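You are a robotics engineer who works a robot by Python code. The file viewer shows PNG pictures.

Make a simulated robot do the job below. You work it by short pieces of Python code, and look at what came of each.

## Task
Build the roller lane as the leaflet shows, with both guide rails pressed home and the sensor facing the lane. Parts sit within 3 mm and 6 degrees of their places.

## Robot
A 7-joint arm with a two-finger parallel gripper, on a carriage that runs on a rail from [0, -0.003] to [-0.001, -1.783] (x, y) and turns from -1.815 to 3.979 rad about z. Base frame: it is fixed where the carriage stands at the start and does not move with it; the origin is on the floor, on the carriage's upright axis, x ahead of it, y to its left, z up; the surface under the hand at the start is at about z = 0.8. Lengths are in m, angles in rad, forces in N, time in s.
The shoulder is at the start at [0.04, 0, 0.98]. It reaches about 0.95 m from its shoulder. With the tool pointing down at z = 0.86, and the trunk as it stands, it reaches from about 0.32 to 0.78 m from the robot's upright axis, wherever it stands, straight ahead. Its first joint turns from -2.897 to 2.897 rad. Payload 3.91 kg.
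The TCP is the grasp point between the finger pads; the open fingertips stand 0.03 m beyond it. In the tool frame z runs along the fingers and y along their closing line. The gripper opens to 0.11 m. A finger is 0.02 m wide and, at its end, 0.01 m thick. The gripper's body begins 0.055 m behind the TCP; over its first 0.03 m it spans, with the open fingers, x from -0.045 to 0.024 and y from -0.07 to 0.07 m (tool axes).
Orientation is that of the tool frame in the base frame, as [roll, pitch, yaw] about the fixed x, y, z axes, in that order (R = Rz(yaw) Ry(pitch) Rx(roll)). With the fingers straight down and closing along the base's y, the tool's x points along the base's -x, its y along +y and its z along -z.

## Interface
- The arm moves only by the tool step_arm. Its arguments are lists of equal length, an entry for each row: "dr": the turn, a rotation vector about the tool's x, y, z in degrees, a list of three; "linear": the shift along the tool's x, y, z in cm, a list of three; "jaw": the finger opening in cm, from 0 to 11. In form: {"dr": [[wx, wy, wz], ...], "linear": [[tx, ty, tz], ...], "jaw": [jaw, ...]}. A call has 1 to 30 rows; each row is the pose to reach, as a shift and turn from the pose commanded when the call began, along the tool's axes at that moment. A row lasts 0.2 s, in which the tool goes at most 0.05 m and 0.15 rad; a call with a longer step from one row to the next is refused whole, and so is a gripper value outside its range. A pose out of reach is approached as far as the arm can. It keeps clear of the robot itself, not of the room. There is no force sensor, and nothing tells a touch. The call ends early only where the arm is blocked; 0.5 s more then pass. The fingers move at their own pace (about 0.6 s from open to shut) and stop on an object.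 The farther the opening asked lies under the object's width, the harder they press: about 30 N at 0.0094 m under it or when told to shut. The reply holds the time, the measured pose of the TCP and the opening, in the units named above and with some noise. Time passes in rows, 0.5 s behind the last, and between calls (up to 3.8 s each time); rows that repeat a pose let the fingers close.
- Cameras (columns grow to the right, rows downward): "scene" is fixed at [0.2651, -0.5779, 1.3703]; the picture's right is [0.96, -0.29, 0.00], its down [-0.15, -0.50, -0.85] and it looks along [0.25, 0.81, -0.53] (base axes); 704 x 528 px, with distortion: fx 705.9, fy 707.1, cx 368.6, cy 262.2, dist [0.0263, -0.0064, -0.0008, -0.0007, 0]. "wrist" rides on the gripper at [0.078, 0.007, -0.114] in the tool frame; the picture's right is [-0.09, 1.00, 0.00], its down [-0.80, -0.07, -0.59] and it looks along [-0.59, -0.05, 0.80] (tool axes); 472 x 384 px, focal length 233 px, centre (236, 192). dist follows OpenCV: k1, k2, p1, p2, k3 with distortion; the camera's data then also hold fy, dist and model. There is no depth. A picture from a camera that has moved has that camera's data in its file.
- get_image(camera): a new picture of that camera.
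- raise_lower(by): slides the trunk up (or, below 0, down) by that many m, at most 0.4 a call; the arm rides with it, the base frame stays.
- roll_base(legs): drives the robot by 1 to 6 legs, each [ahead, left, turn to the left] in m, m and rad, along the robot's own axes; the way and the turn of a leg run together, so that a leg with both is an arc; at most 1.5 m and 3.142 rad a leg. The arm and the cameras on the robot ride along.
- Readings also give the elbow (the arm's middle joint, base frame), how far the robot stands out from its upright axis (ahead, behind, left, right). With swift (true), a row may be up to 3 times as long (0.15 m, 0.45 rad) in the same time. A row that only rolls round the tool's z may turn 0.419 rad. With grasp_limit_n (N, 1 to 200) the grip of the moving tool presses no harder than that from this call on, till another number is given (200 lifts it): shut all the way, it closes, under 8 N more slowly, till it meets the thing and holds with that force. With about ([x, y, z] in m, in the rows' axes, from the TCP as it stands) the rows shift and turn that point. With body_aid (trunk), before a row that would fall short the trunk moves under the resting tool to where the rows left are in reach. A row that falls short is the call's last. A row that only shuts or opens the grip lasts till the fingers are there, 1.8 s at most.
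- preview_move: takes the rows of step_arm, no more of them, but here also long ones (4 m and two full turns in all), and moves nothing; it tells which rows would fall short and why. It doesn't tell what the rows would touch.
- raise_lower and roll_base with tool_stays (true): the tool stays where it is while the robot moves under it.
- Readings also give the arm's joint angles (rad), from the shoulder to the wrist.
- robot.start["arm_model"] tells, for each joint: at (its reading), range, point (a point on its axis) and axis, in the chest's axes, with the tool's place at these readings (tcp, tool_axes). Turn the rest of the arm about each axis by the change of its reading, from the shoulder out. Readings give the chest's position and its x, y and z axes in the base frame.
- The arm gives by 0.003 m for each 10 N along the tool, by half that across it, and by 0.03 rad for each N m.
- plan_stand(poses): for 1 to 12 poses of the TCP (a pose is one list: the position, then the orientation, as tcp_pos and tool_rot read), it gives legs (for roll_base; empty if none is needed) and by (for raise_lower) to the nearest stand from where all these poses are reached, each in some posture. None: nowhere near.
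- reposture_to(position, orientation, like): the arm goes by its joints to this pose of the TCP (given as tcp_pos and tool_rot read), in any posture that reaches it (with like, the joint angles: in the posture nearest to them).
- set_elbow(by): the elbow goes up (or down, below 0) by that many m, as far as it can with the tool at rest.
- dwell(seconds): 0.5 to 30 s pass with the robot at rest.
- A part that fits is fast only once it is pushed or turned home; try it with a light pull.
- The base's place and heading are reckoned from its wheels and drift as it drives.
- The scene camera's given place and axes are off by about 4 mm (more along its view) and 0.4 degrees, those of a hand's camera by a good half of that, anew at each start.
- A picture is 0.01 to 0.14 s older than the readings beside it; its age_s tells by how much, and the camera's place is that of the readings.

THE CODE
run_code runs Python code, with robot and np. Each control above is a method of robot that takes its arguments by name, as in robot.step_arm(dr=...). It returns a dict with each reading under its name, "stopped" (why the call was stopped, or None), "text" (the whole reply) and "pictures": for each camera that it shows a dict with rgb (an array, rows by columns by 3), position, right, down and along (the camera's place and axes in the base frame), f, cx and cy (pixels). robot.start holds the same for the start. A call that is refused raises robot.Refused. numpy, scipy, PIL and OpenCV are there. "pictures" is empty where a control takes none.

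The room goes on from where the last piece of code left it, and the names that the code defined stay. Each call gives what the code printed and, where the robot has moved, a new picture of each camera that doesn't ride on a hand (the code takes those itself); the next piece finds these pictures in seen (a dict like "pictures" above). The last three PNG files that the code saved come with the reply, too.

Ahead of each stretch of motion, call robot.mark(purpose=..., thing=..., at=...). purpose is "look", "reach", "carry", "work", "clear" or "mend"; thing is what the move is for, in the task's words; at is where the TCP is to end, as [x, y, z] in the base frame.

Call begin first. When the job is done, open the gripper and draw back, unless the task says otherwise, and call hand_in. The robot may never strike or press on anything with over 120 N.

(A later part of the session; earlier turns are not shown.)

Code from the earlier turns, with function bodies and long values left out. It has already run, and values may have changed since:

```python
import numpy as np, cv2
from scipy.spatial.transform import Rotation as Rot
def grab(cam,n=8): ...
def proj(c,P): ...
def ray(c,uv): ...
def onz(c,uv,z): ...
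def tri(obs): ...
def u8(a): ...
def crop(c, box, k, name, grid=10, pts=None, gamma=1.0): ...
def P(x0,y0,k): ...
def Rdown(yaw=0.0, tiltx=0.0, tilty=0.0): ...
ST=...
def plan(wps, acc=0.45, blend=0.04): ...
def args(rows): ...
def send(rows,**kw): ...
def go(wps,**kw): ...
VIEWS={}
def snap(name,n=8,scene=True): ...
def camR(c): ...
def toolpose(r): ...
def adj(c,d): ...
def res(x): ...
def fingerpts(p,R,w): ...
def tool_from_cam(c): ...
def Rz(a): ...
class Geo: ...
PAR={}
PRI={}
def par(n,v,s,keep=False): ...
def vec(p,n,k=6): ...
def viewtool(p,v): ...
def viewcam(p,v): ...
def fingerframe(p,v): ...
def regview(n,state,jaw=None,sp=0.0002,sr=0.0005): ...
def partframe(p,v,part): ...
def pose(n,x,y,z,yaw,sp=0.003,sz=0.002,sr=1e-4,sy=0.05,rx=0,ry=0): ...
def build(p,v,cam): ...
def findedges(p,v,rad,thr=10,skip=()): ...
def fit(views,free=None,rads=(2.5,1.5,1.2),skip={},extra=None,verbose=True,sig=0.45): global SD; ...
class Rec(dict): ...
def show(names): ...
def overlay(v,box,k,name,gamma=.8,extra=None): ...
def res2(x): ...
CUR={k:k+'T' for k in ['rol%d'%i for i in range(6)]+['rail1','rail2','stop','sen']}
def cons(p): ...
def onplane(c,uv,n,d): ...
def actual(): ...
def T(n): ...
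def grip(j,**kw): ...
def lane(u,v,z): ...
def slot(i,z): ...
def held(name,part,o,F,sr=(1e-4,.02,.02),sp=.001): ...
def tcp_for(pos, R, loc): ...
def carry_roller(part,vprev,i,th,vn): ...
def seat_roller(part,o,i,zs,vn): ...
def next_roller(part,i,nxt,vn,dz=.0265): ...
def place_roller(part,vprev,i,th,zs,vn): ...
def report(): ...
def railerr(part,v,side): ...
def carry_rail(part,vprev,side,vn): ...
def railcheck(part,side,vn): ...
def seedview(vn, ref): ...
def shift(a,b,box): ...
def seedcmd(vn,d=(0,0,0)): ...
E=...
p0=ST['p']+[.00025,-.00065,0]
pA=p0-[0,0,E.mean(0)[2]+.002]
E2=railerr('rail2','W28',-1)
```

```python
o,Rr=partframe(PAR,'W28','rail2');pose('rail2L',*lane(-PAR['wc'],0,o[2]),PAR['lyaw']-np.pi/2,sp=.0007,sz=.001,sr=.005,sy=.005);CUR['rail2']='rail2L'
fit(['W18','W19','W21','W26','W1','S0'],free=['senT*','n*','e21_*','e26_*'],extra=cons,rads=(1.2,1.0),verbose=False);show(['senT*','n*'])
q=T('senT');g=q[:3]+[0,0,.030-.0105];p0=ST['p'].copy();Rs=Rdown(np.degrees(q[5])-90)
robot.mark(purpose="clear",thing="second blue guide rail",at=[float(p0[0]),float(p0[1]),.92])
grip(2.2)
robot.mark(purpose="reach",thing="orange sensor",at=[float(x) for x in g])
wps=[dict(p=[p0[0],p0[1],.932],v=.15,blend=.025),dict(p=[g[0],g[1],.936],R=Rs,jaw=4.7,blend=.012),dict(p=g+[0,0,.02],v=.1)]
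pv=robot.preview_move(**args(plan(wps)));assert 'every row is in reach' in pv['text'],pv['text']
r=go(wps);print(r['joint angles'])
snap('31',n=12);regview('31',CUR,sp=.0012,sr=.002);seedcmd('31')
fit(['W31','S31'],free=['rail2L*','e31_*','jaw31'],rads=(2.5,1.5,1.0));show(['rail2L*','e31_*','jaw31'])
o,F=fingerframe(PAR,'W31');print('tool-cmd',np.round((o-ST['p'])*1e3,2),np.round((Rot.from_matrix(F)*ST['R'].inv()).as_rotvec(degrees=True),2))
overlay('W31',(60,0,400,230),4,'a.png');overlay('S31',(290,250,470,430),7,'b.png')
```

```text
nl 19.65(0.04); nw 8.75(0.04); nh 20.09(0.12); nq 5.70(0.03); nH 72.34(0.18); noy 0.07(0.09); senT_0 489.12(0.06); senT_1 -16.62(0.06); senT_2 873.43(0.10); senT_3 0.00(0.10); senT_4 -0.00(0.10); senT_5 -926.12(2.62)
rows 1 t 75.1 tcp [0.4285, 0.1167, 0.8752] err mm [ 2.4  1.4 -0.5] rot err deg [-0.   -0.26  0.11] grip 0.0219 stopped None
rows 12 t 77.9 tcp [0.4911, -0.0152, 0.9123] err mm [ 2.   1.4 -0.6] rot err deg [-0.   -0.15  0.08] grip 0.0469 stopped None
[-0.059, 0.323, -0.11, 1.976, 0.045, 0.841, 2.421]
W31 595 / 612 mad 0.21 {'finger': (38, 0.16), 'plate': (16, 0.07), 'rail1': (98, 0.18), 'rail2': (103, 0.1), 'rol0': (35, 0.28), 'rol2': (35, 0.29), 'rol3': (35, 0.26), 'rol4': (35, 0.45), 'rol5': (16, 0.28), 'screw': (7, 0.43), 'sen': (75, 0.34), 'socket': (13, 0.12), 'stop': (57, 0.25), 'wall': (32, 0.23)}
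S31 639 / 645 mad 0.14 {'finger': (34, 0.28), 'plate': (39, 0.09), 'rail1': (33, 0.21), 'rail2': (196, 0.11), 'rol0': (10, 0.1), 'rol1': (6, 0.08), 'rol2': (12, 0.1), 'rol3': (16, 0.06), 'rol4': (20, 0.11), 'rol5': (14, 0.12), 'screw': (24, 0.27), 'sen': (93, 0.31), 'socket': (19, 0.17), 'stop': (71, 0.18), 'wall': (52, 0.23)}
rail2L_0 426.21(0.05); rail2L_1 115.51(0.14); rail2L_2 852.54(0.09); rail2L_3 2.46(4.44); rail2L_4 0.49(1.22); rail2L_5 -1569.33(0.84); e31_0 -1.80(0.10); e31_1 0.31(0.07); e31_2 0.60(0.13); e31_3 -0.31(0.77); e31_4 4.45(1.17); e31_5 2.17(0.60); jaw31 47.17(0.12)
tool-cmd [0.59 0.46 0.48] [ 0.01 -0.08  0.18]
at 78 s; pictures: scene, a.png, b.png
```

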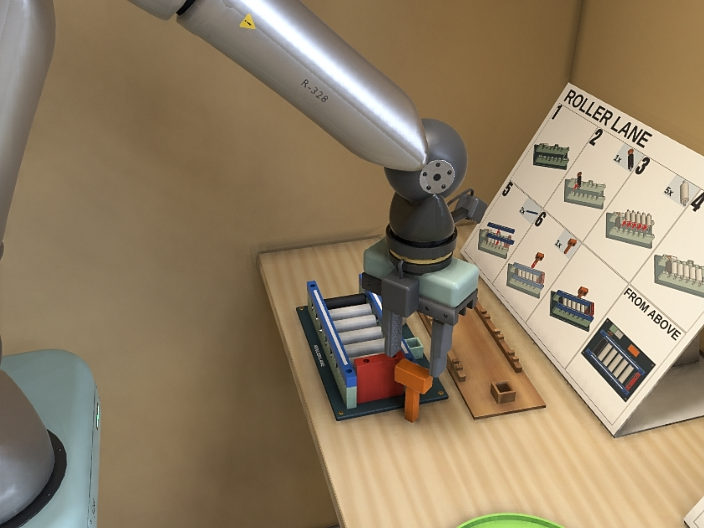

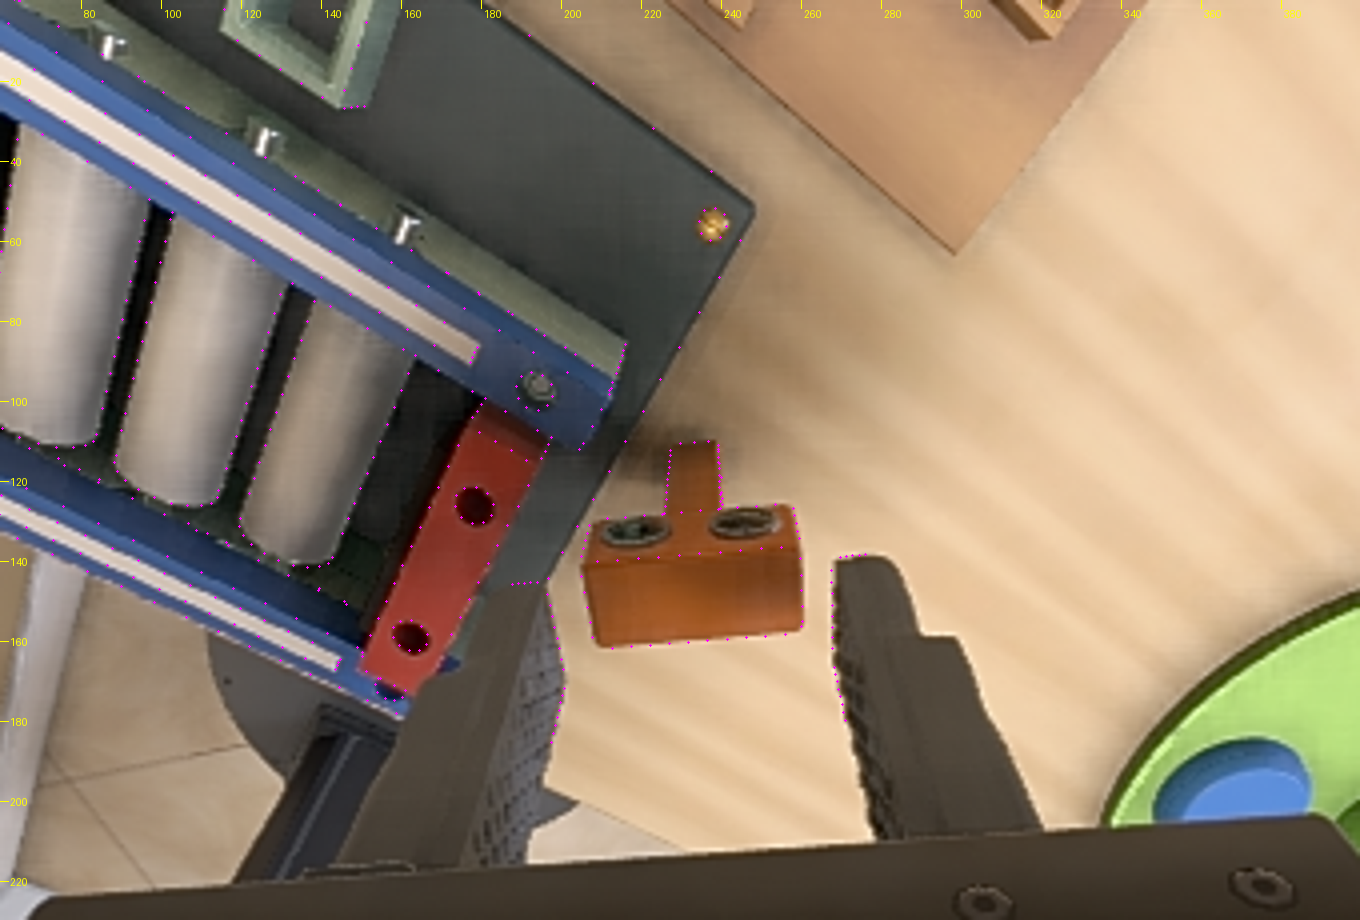

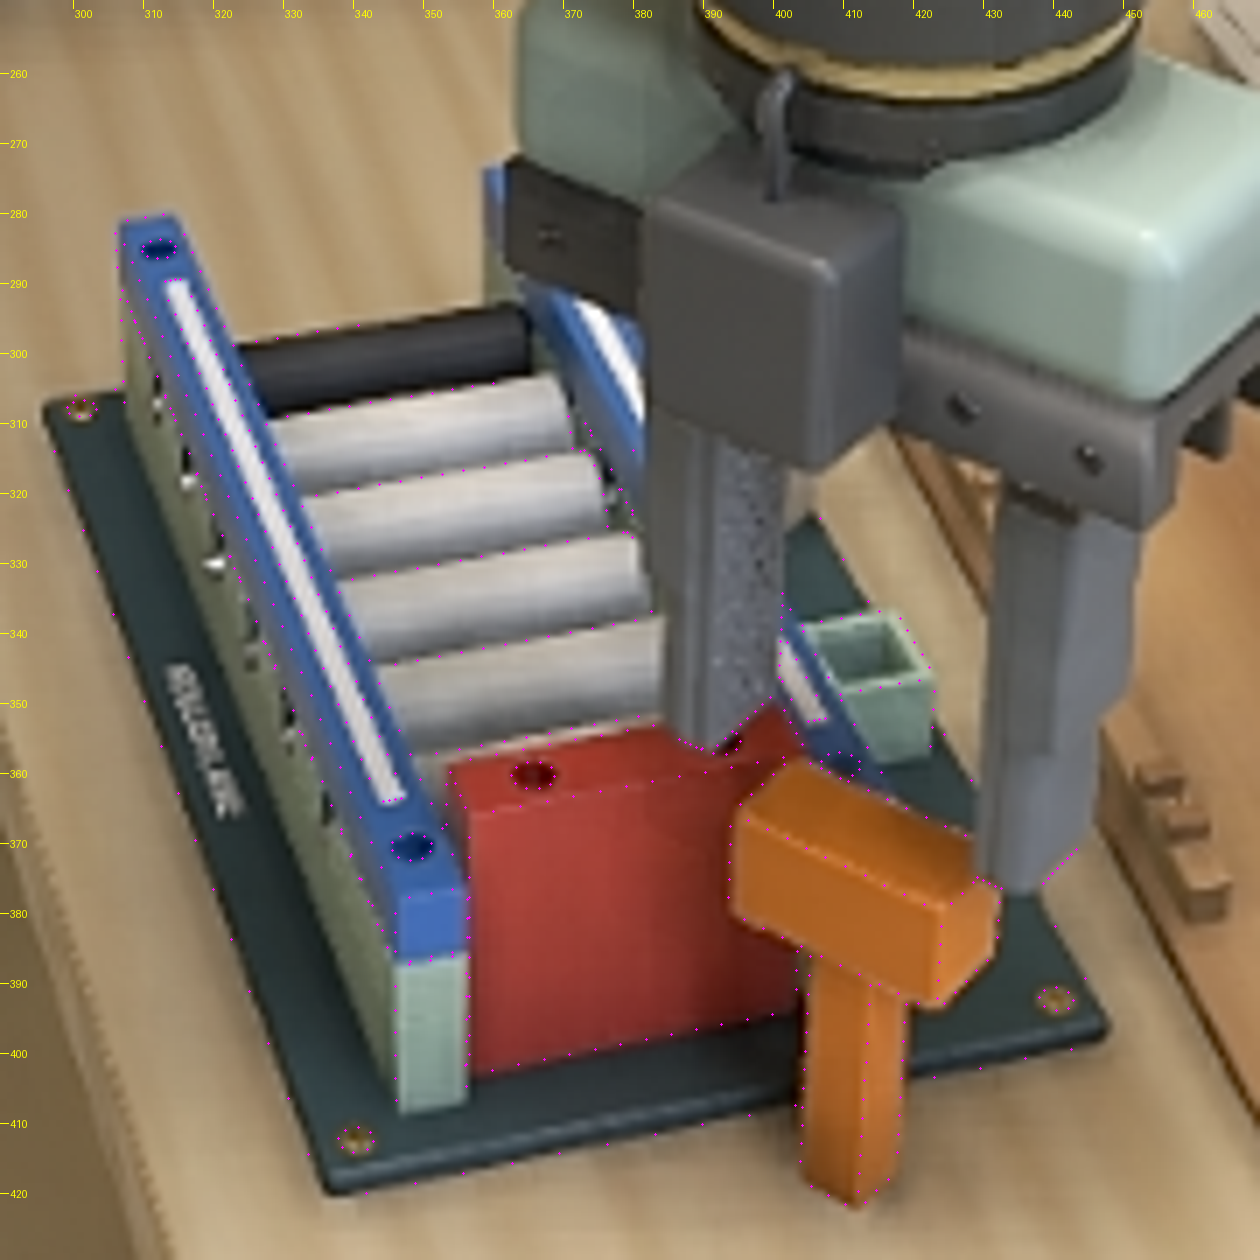

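```python
fit(['W18','W19','W21','W26','W1','W31','S0'],free=['senT*','n*','e21_*','e26_*'],extra=cons,rads=(1.2,1.0),verbose=False);show(['senT*','n*'])
q=T('senT');g=q[:3]+[0,0,.030-.0105]
r=go([dict(p=g-[.0005,.0004,.0003],R=Rdown(np.degrees(q[5])-90.1),v=.06)])
snap('32',n=6);regview('32',CUR,sp=.0012,sr=.002);seedcmd('32')
fit(['W32','S32'],free=['e32_*','jaw32'],rads=(2.5,1.5,1.0),verbose=False)
o,F=fingerframe(PAR,'W32');print('fingers-g',np.round((o-g)*1e3,2))
held('Hsen','sen',o,Rot.from_matrix(F),sr=(.02,.02,.02),sp=.0007)
PAR['Hsen_1']=0;PRI['Hsen_1']=(0,.0005)
loc=T('Hsen')[:3];R=Rdown(np.degrees(PAR['lyaw']));p0=ST['p'].copy()
end=tcp_for(lane(PAR['ku'],PAR['kv'],.8067+PAR['nH']),R,loc)
# rotate the positive way round (143 deg)
wps=[dict(p=[p0[0],p0[1],.964],v=.15,blend=.012),dict(p=[end[0],end[1],.964],R=R,blend=.015,v=.225),dict(p=end+[0,0,.026],v=.08)]
pv=robot.preview_move(**args(plan(wps)));assert 'every row is in reach' in pv['text'],pv['text']
robot.mark(purpose="carry",thing="orange sensor",at=[float(x) for x in end])
grip(2.9);r=go(wps)
snap('33',n=12);regview('33',CUR,sp=.0012,sr=.002);seedcmd('33')
fit(['W33','S33'],free=['Hsen*','e33_*','jaw33'],rads=(2.5,1.5,1.0,1.0));show(['Hsen*','e33_*','jaw33'])
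def senerr(v):
    o,Rr=partframe(PAR,v,'sen');e=o+Rr@[0,0,-PAR['nH']]-lane(PAR['ku'],PAR['kv'],.8067)
    print('foot - socket floor',np.round(e*1e3,2),'rot',np.round(Rot.from_matrix(Rr@Rz(-np.pi/2)).as_rotvec(degrees=True),2),'tool-cmd',np.round((fingerframe(PAR,v)[0]-ST['p'])*1e3,2));return e
e=senerr('W33')
overlay('W33',(160,40,320,200),9,'a.png');overlay('S33',(370,260,460,380),11,'b.png')
```

```text
nl 19.66(0.04); nw 8.73(0.04); nh 20.09(0.12); nq 5.71(0.03); nH 72.33(0.17); noy 0.05(0.08); senT_0 489.14(0.05); senT_1 -16.60(0.05); senT_2 873.40(0.09); senT_3 0.00(0.10); senT_4 0.00(0.10); senT_5 -923.91(2.50)
rows 3 t 78.8 tcp [0.4894, -0.0159, 0.8923] err mm [ 0.8  1.1 -0.3] rot err deg [-0.03 -0.02  0.16] grip 0.0469 stopped None
fingers-g [-0.99  0.54 -0.18]
Hsen [-4.0000e-01  1.0000e+00 -1.9300e+01  0.0000e+00  0.0000e+00  1.5687e+03]
rows 1 t 79.4 tcp [0.4909, -0.0155, 0.8926] err mm [ 2.3  1.5 -0. ] rot err deg [-0.03 -0.02  0.16] grip 0.0388 stopped None
rows 25 t 84.8 tcp [0.528, 0.0861, 0.9251] err mm [0.6 0.4 0.8] rot err deg [-0.03 -0.17  0.14] grip 0.0388 stopped None
W33 620 / 649 mad 0.22 {'finger': (27, 0.21), 'plate': (19, 0.15), 'rail1': (183, 0.18), 'rol0': (35, 0.38), 'rol1': (20, 0.27), 'rol2': (31, 0.51), 'rol3': (32, 0.2), 'rol4': (30, 0.21), 'rol5': (31, 0.26), 'screw': (15, 0.21), 'sen': (75, 0.37), 'socket': (23, 0.18), 'stop': (70, 0.19), 'wall': (29, 0.3)}
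S33 835 / 854 mad 0.13 {'finger': (18, 0.26), 'plate': (42, 0.08), 'rail1': (181, 0.13), 'rail2': (196, 0.12), 'rol0': (15, 0.08), 'rol1': (20, 0.15), 'rol2': (20, 0.1), 'rol3': (20, 0.11), 'rol4': (20, 0.12), 'rol5': (20, 0.13), 'screw': (24, 0.18), 'sen': (68, 0.25), 'socket': (12, 0.22), 'stop': (92, 0.12), 'wall': (87, 0.23)}
Hsen_0 0.31(0.14); Hsen_1 0.08(0.12); Hsen_2 -20.00(0.25); Hsen_3 5.02(2.93); Hsen_4 -3.17(3.29); Hsen_5 1566.24(6.87); e33_0 -0.46(0.10); e33_1 -0.11(0.11); e33_2 0.12(0.11); e33_3 -0.42(1.04); e33_4 -1.10(1.20); e33_5 -0.23(0.42); jaw33 39.14(0.15)
foot - socket floor [ 0.82  0.77 25.29] rot [ 0.2   0.24 -0.13] tool-cmd [ 0.36  0.43 -0.04]
at 85 s; pictures: scene, a.png, b.png
```

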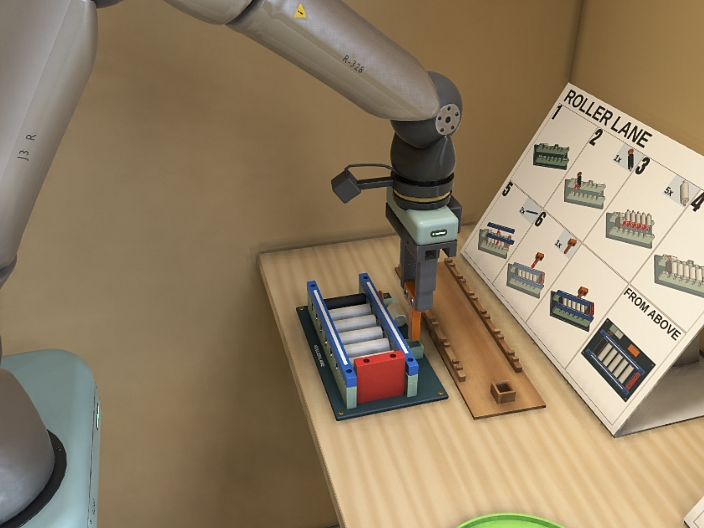

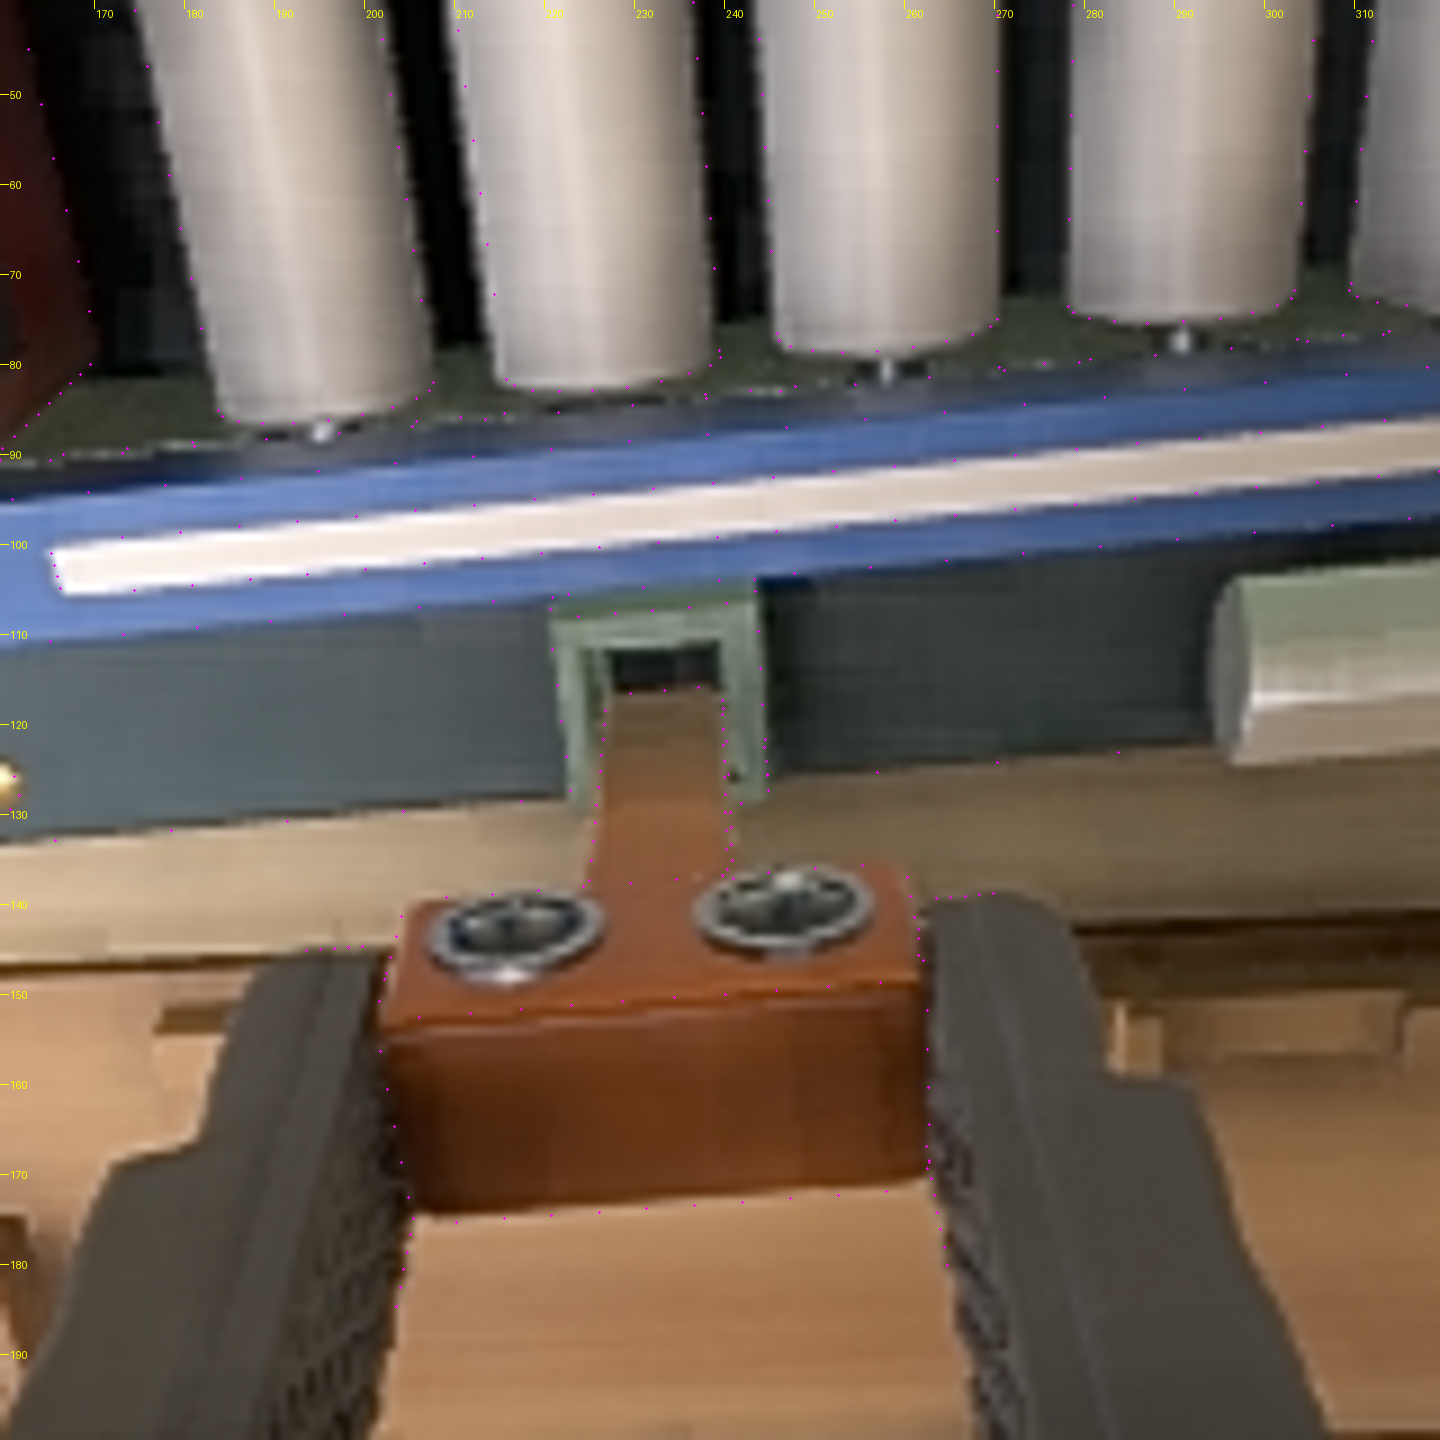

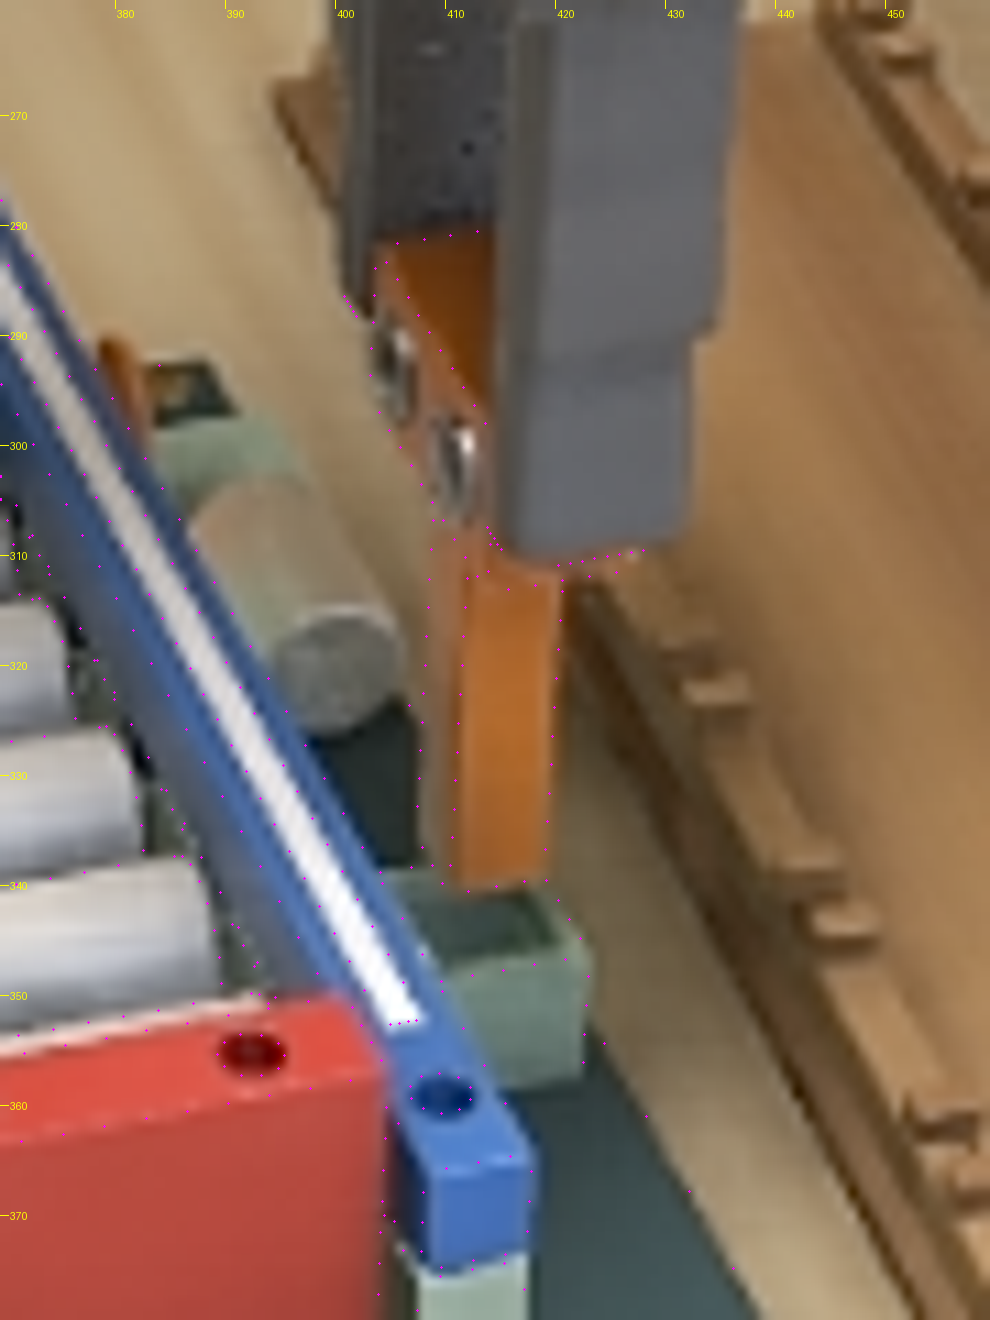

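```python
p0=ST['p']-[e[0],e[1],0];pA=p0-[0,0,e[2]+.003]
r=go([dict(p=p0-[0,0,.004],v=.02,blend=0),dict(p=pA,v=.025)])
snap('34',n=12);regview('34',CUR,sp=.0012,sr=.002);seedcmd('34',(0,0,max(0,r['tcp_pos'][2]-pA[2]-.0005)))
fit(['W34','S34'],free=['Hsen*','e34_*','jaw34'],rads=(2.5,1.5,1.0,1.0));show(['Hsen*','e34_*'])
e2=senerr('W34')
overlay('W34',(160,40,320,200),9,'a.png');overlay('S34',(370,260,460,380),11,'b.png')
```

```text
rows 7 t 86.4 tcp [0.5282, 0.0864, 0.8985] err mm [1.6 1.5 2.4] rot err deg [-0.03 -0.17  0.14] grip 0.0388 stopped None
W34 584 / 620 mad 0.24 {'finger': (23, 0.2), 'plate': (17, 0.12), 'rail1': (180, 0.2), 'rol0': (35, 0.43), 'rol1': (21, 0.26), 'rol2': (31, 0.76), 'rol3': (32, 0.19), 'rol4': (31, 0.18), 'rol5': (30, 0.11), 'screw': (16, 0.25), 'sen': (61, 0.38), 'socket': (16, 0.21), 'stop': (62, 0.22), 'wall': (29, 0.38)}
S34 819 / 836 mad 0.13 {'finger': (18, 0.16), 'plate': (42, 0.08), 'rail1': (179, 0.11), 'rail2': (196, 0.12), 'rol0': (15, 0.08), 'rol1': (20, 0.14), 'rol2': (20, 0.12), 'rol3': (20, 0.1), 'rol4': (20, 0.13), 'rol5': (20, 0.14), 'screw': (24, 0.17), 'sen': (54, 0.34), 'socket': (13, 0.24), 'stop': (92, 0.12), 'wall': (86, 0.22)}
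Hsen_0 0.11(0.18); Hsen_1 0.14(0.13); Hsen_2 -19.80(0.32); Hsen_3 9.22(5.72); Hsen_4 5.03(5.04); Hsen_5 1559.38(7.28); e34_0 0.06(0.07); e34_1 0.24(0.08); e34_2 -0.47(0.09); e34_3 0.01(0.94); e34_4 0.43(1.20); e34_5 0.62(0.40)
foot - socket floor [-0.79 -0.65 -0.01] rot [-0.27  0.42 -0.54] tool-cmd [-0.02  0.31  2.75]
at 86 s; pictures: scene, a.png, b.png
```

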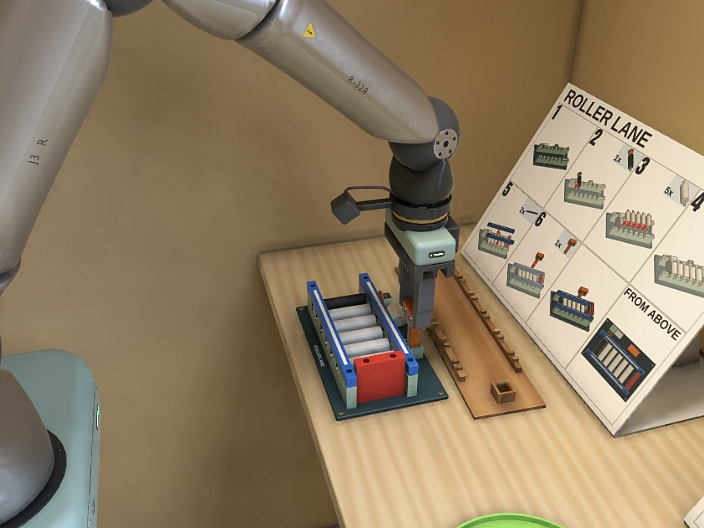

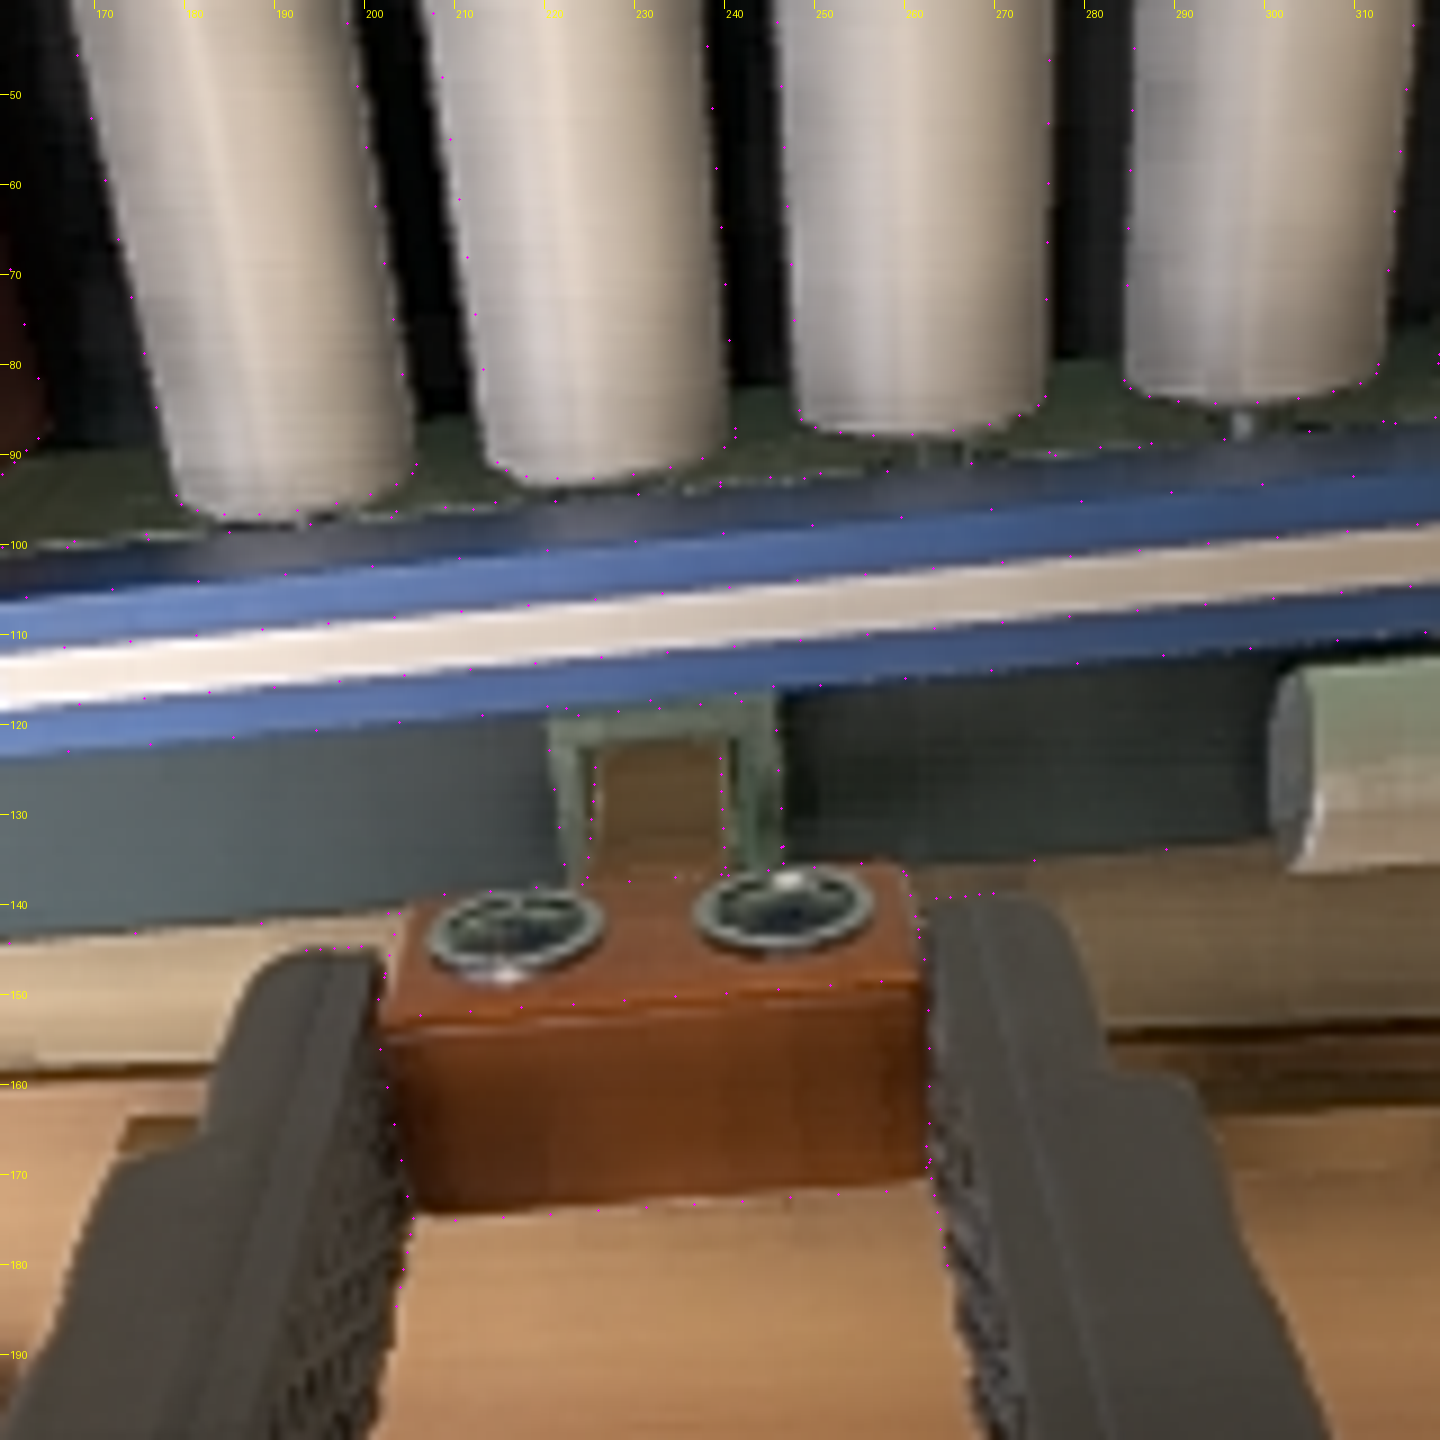

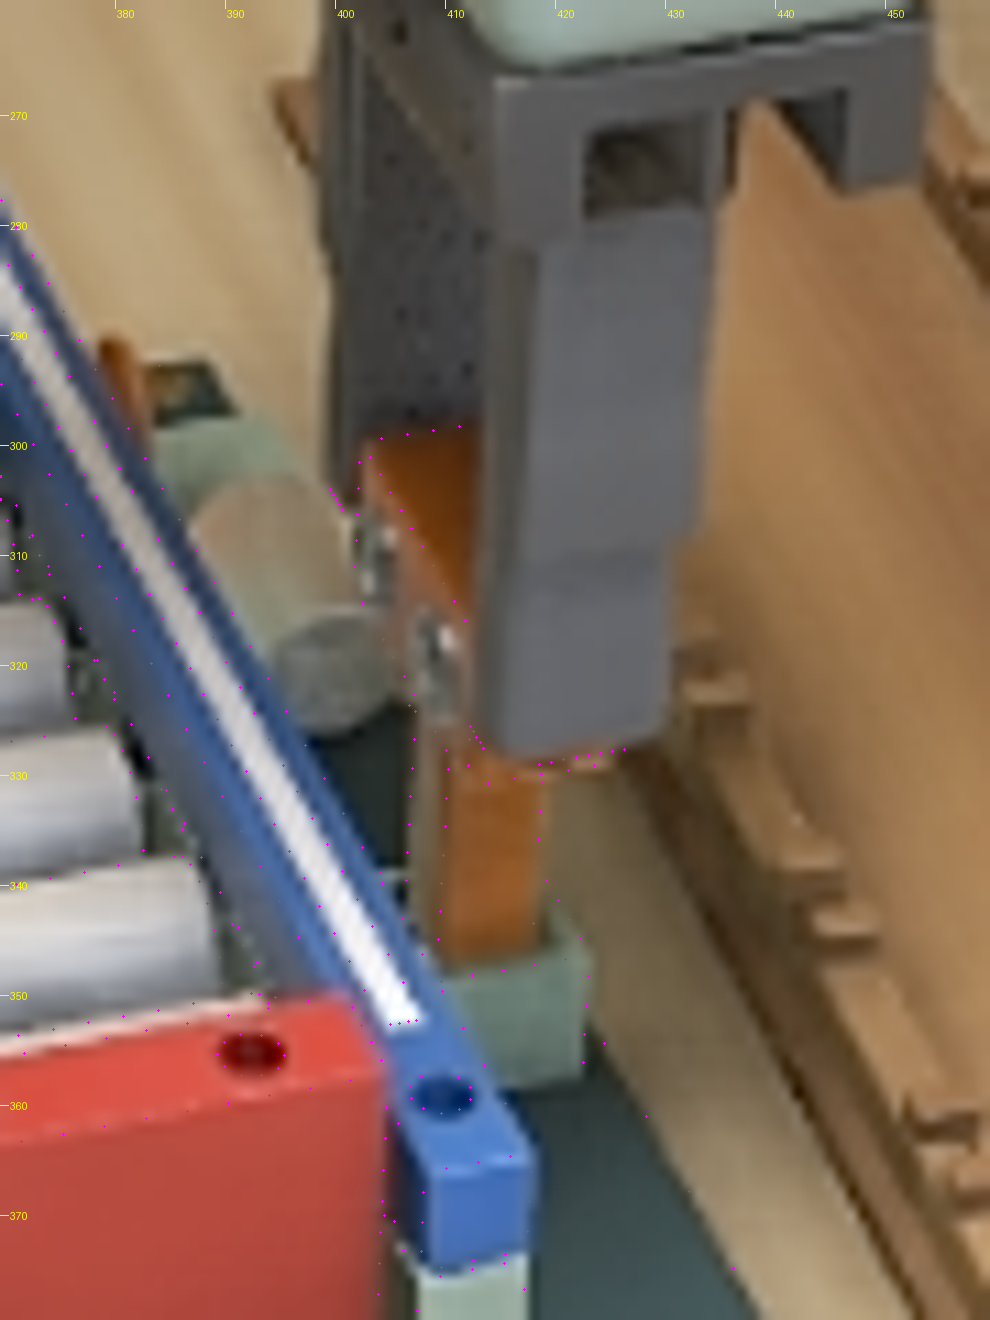

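```python
robot.mark(purpose="work",thing="orange sensor",at=[float(x) for x in pA+[0,0,.0027]])
send([(pA+[0,0,d],ST['R'],ST['jaw']) for d in (-.0025,-.004,-.004,0,.0025)])
robot.mark(purpose="clear",thing="orange sensor",at=[0.475,0.09,1.0])
grip(5.2);p0=ST['p'].copy()
r=go([dict(p=[p0[0],p0[1],.96],v=.15,blend=.03),dict(p=[.475,.09,1.0],jaw=9.0)])
o,Rr=partframe(PAR,'W34','sen');pose('senL',*lane(PAR['ku'],PAR['kv'],o[2]),np.pi/2,sp=.0015,sz=.001,sr=.03,sy=.04);CUR['sen']='senL'
snap('35',n=12);regview('35',CUR,sp=.0012,sr=.002);seedcmd('35')
fit(['W35','S35'],free=['senL*','stopL*','rail1L*','rail2L*','rol0L*','rol1L*','rol2L*','rol3L*','rol4L*','rol5L*','e35_*','jaw35'],rads=(2.5,1.5,1.0))
want={'rol1':slot(5,.829),'rol5':slot(4,.829),'rol4':slot(3,.829),'rol3':slot(2,.829),'rol2':slot(1,.829),'rol0':slot(0,.829),'stop':lane(0,PAR['spv'],.8619),'rail1':lane(PAR['wc'],0,PAR['zw']+.014),'rail2':lane(-PAR['wc'],0,PAR['zw']+.014),'sen':lane(PAR['ku'],PAR['kv'],.879)}
for k,w in want.items(): q=T(k+'L');print(k,'off mm',np.round((q[:3]-w)*1e3,1),'tilt,yaw deg',np.round(np.degrees(q[3:]),1))
crop(VIEWS['W35'],(130,10,400,190),5,'a.png',grid=0);crop(VIEWS['S35'],(285,255,460,430),8,'b.png',grid=0)
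```

```text
rows 5 t 87.8 tcp [0.5284, 0.0864, 0.8986] err mm [1.8 1.5 0. ] rot err deg [-0.03 -0.17  0.14] grip 0.0388 stopped None
rows 1 t 88.4 tcp [0.5283, 0.0864, 0.8986] err mm [1.7 1.5 0. ] rot err deg [-0.03 -0.17  0.14] grip 0.0521 stopped None
rows 6 t 90.0 tcp [0.4754, 0.091, 0.9999] err mm [ 0.4  1.  -0.1] rot err deg [ 0.15 -0.11  0.14] grip 0.0901 stopped None
W35 928 / 961 mad 0.15 {'finger': (42, 0.18), 'plate': (41, 0.12), 'rail1': (180, 0.14), 'rail2': (187, 0.16), 'rol0': (41, 0.18), 'rol1': (32, 0.16), 'rol2': (39, 0.15), 'rol3': (35, 0.11), 'rol4': (35, 0.14), 'rol5': (39, 0.11), 'screw': (30, 0.27), 'sen': (69, 0.31), 'socket': (12, 0.22), 'stop': (84, 0.1), 'wall': (62, 0.25)}
S35 854 / 875 mad 0.12 {'finger': (34, 0.15), 'plate': (42, 0.08), 'rail1': (178, 0.11), 'rail2': (195, 0.12), 'rol0': (15, 0.1), 'rol1': (20, 0.12), 'rol2': (20, 0.1), 'rol3': (20, 0.09), 'rol4': (20, 0.14), 'rol5': (20, 0.14), 'screw': (22, 0.15), 'sen': (77, 0.18), 'socket': (14, 0.31), 'stop': (92, 0.11), 'wall': (85, 0.22)}
rol1 off mm [ 0.2 -0.2  0.7] tilt,yaw deg [0. 0. 0.]
rol5 off mm [-0.1 -0.1  0.4] tilt,yaw deg [-0. -0. -0.]
rol4 off mm [-0.8  0.4  0. ] tilt,yaw deg [-0.  -0.  -0.1]
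rol3 off mm [-0.7 -0.2  0. ] tilt,yaw deg [-0.   0.   0.1]
rol2 off mm [-0.  -0.1  0.2] tilt,yaw deg [ 0.  -0.  -0.1]
rol0 off mm [0.2 0.1 0.3] tilt,yaw deg [ 0.  -0.  -0.2]
stop off mm [-0.1 -0.3  0. ] tilt,yaw deg [-0.   0.1  0.2]
rail1 off mm [ 0.1  0.  -0.2] tilt,yaw deg [  0.1   0.1 -89.9]
rail2 off mm [ 0.1  0.  -0.3] tilt,yaw deg [  0.    0.1 -89.9]
sen off mm [ 0.2 -0.2  0. ] tilt,yaw deg [ 0.5 -0.2 89.7]
at 90 s; pictures: scene, a.png, b.png
```

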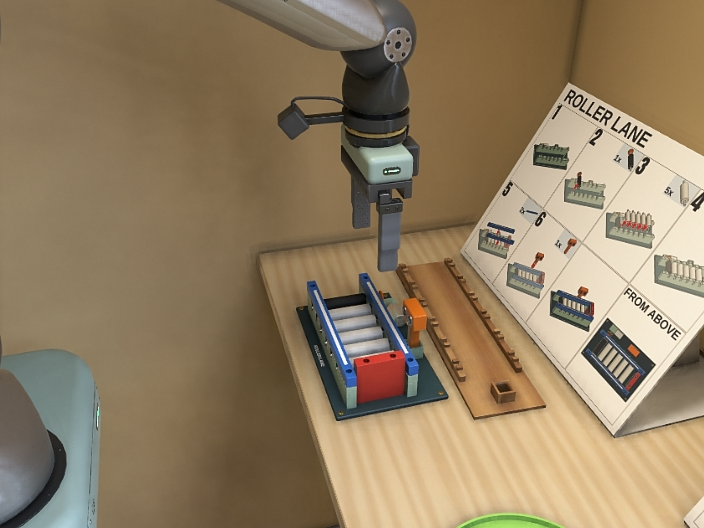

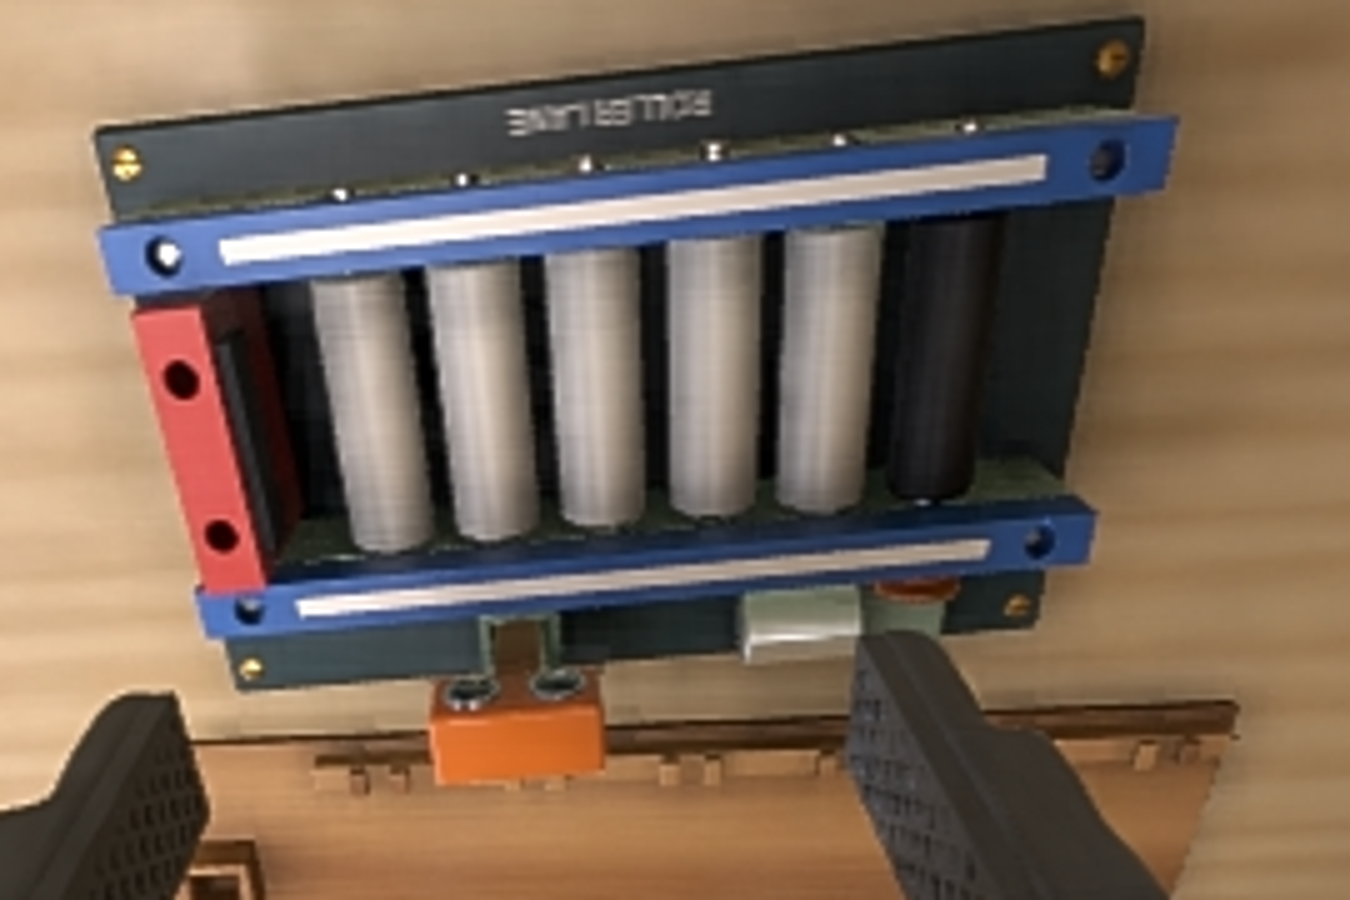

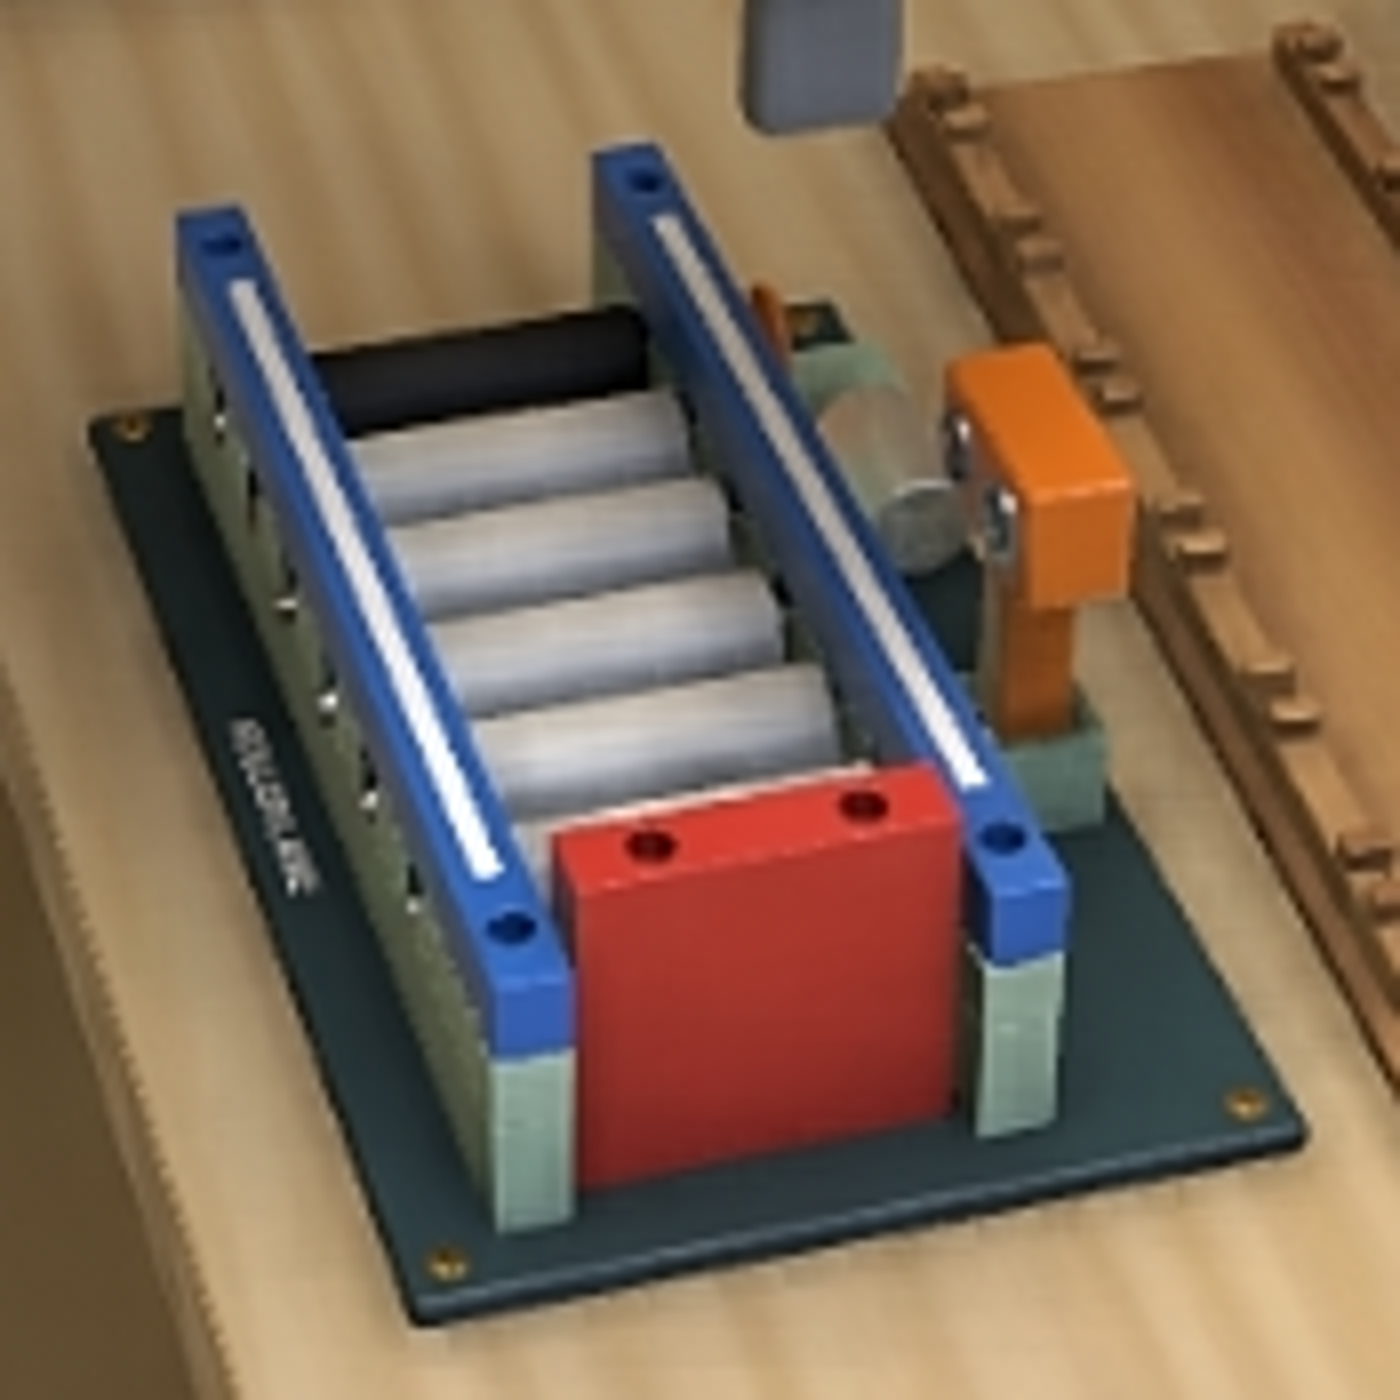

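Request:
hand_in()

```text
Handed in.
```

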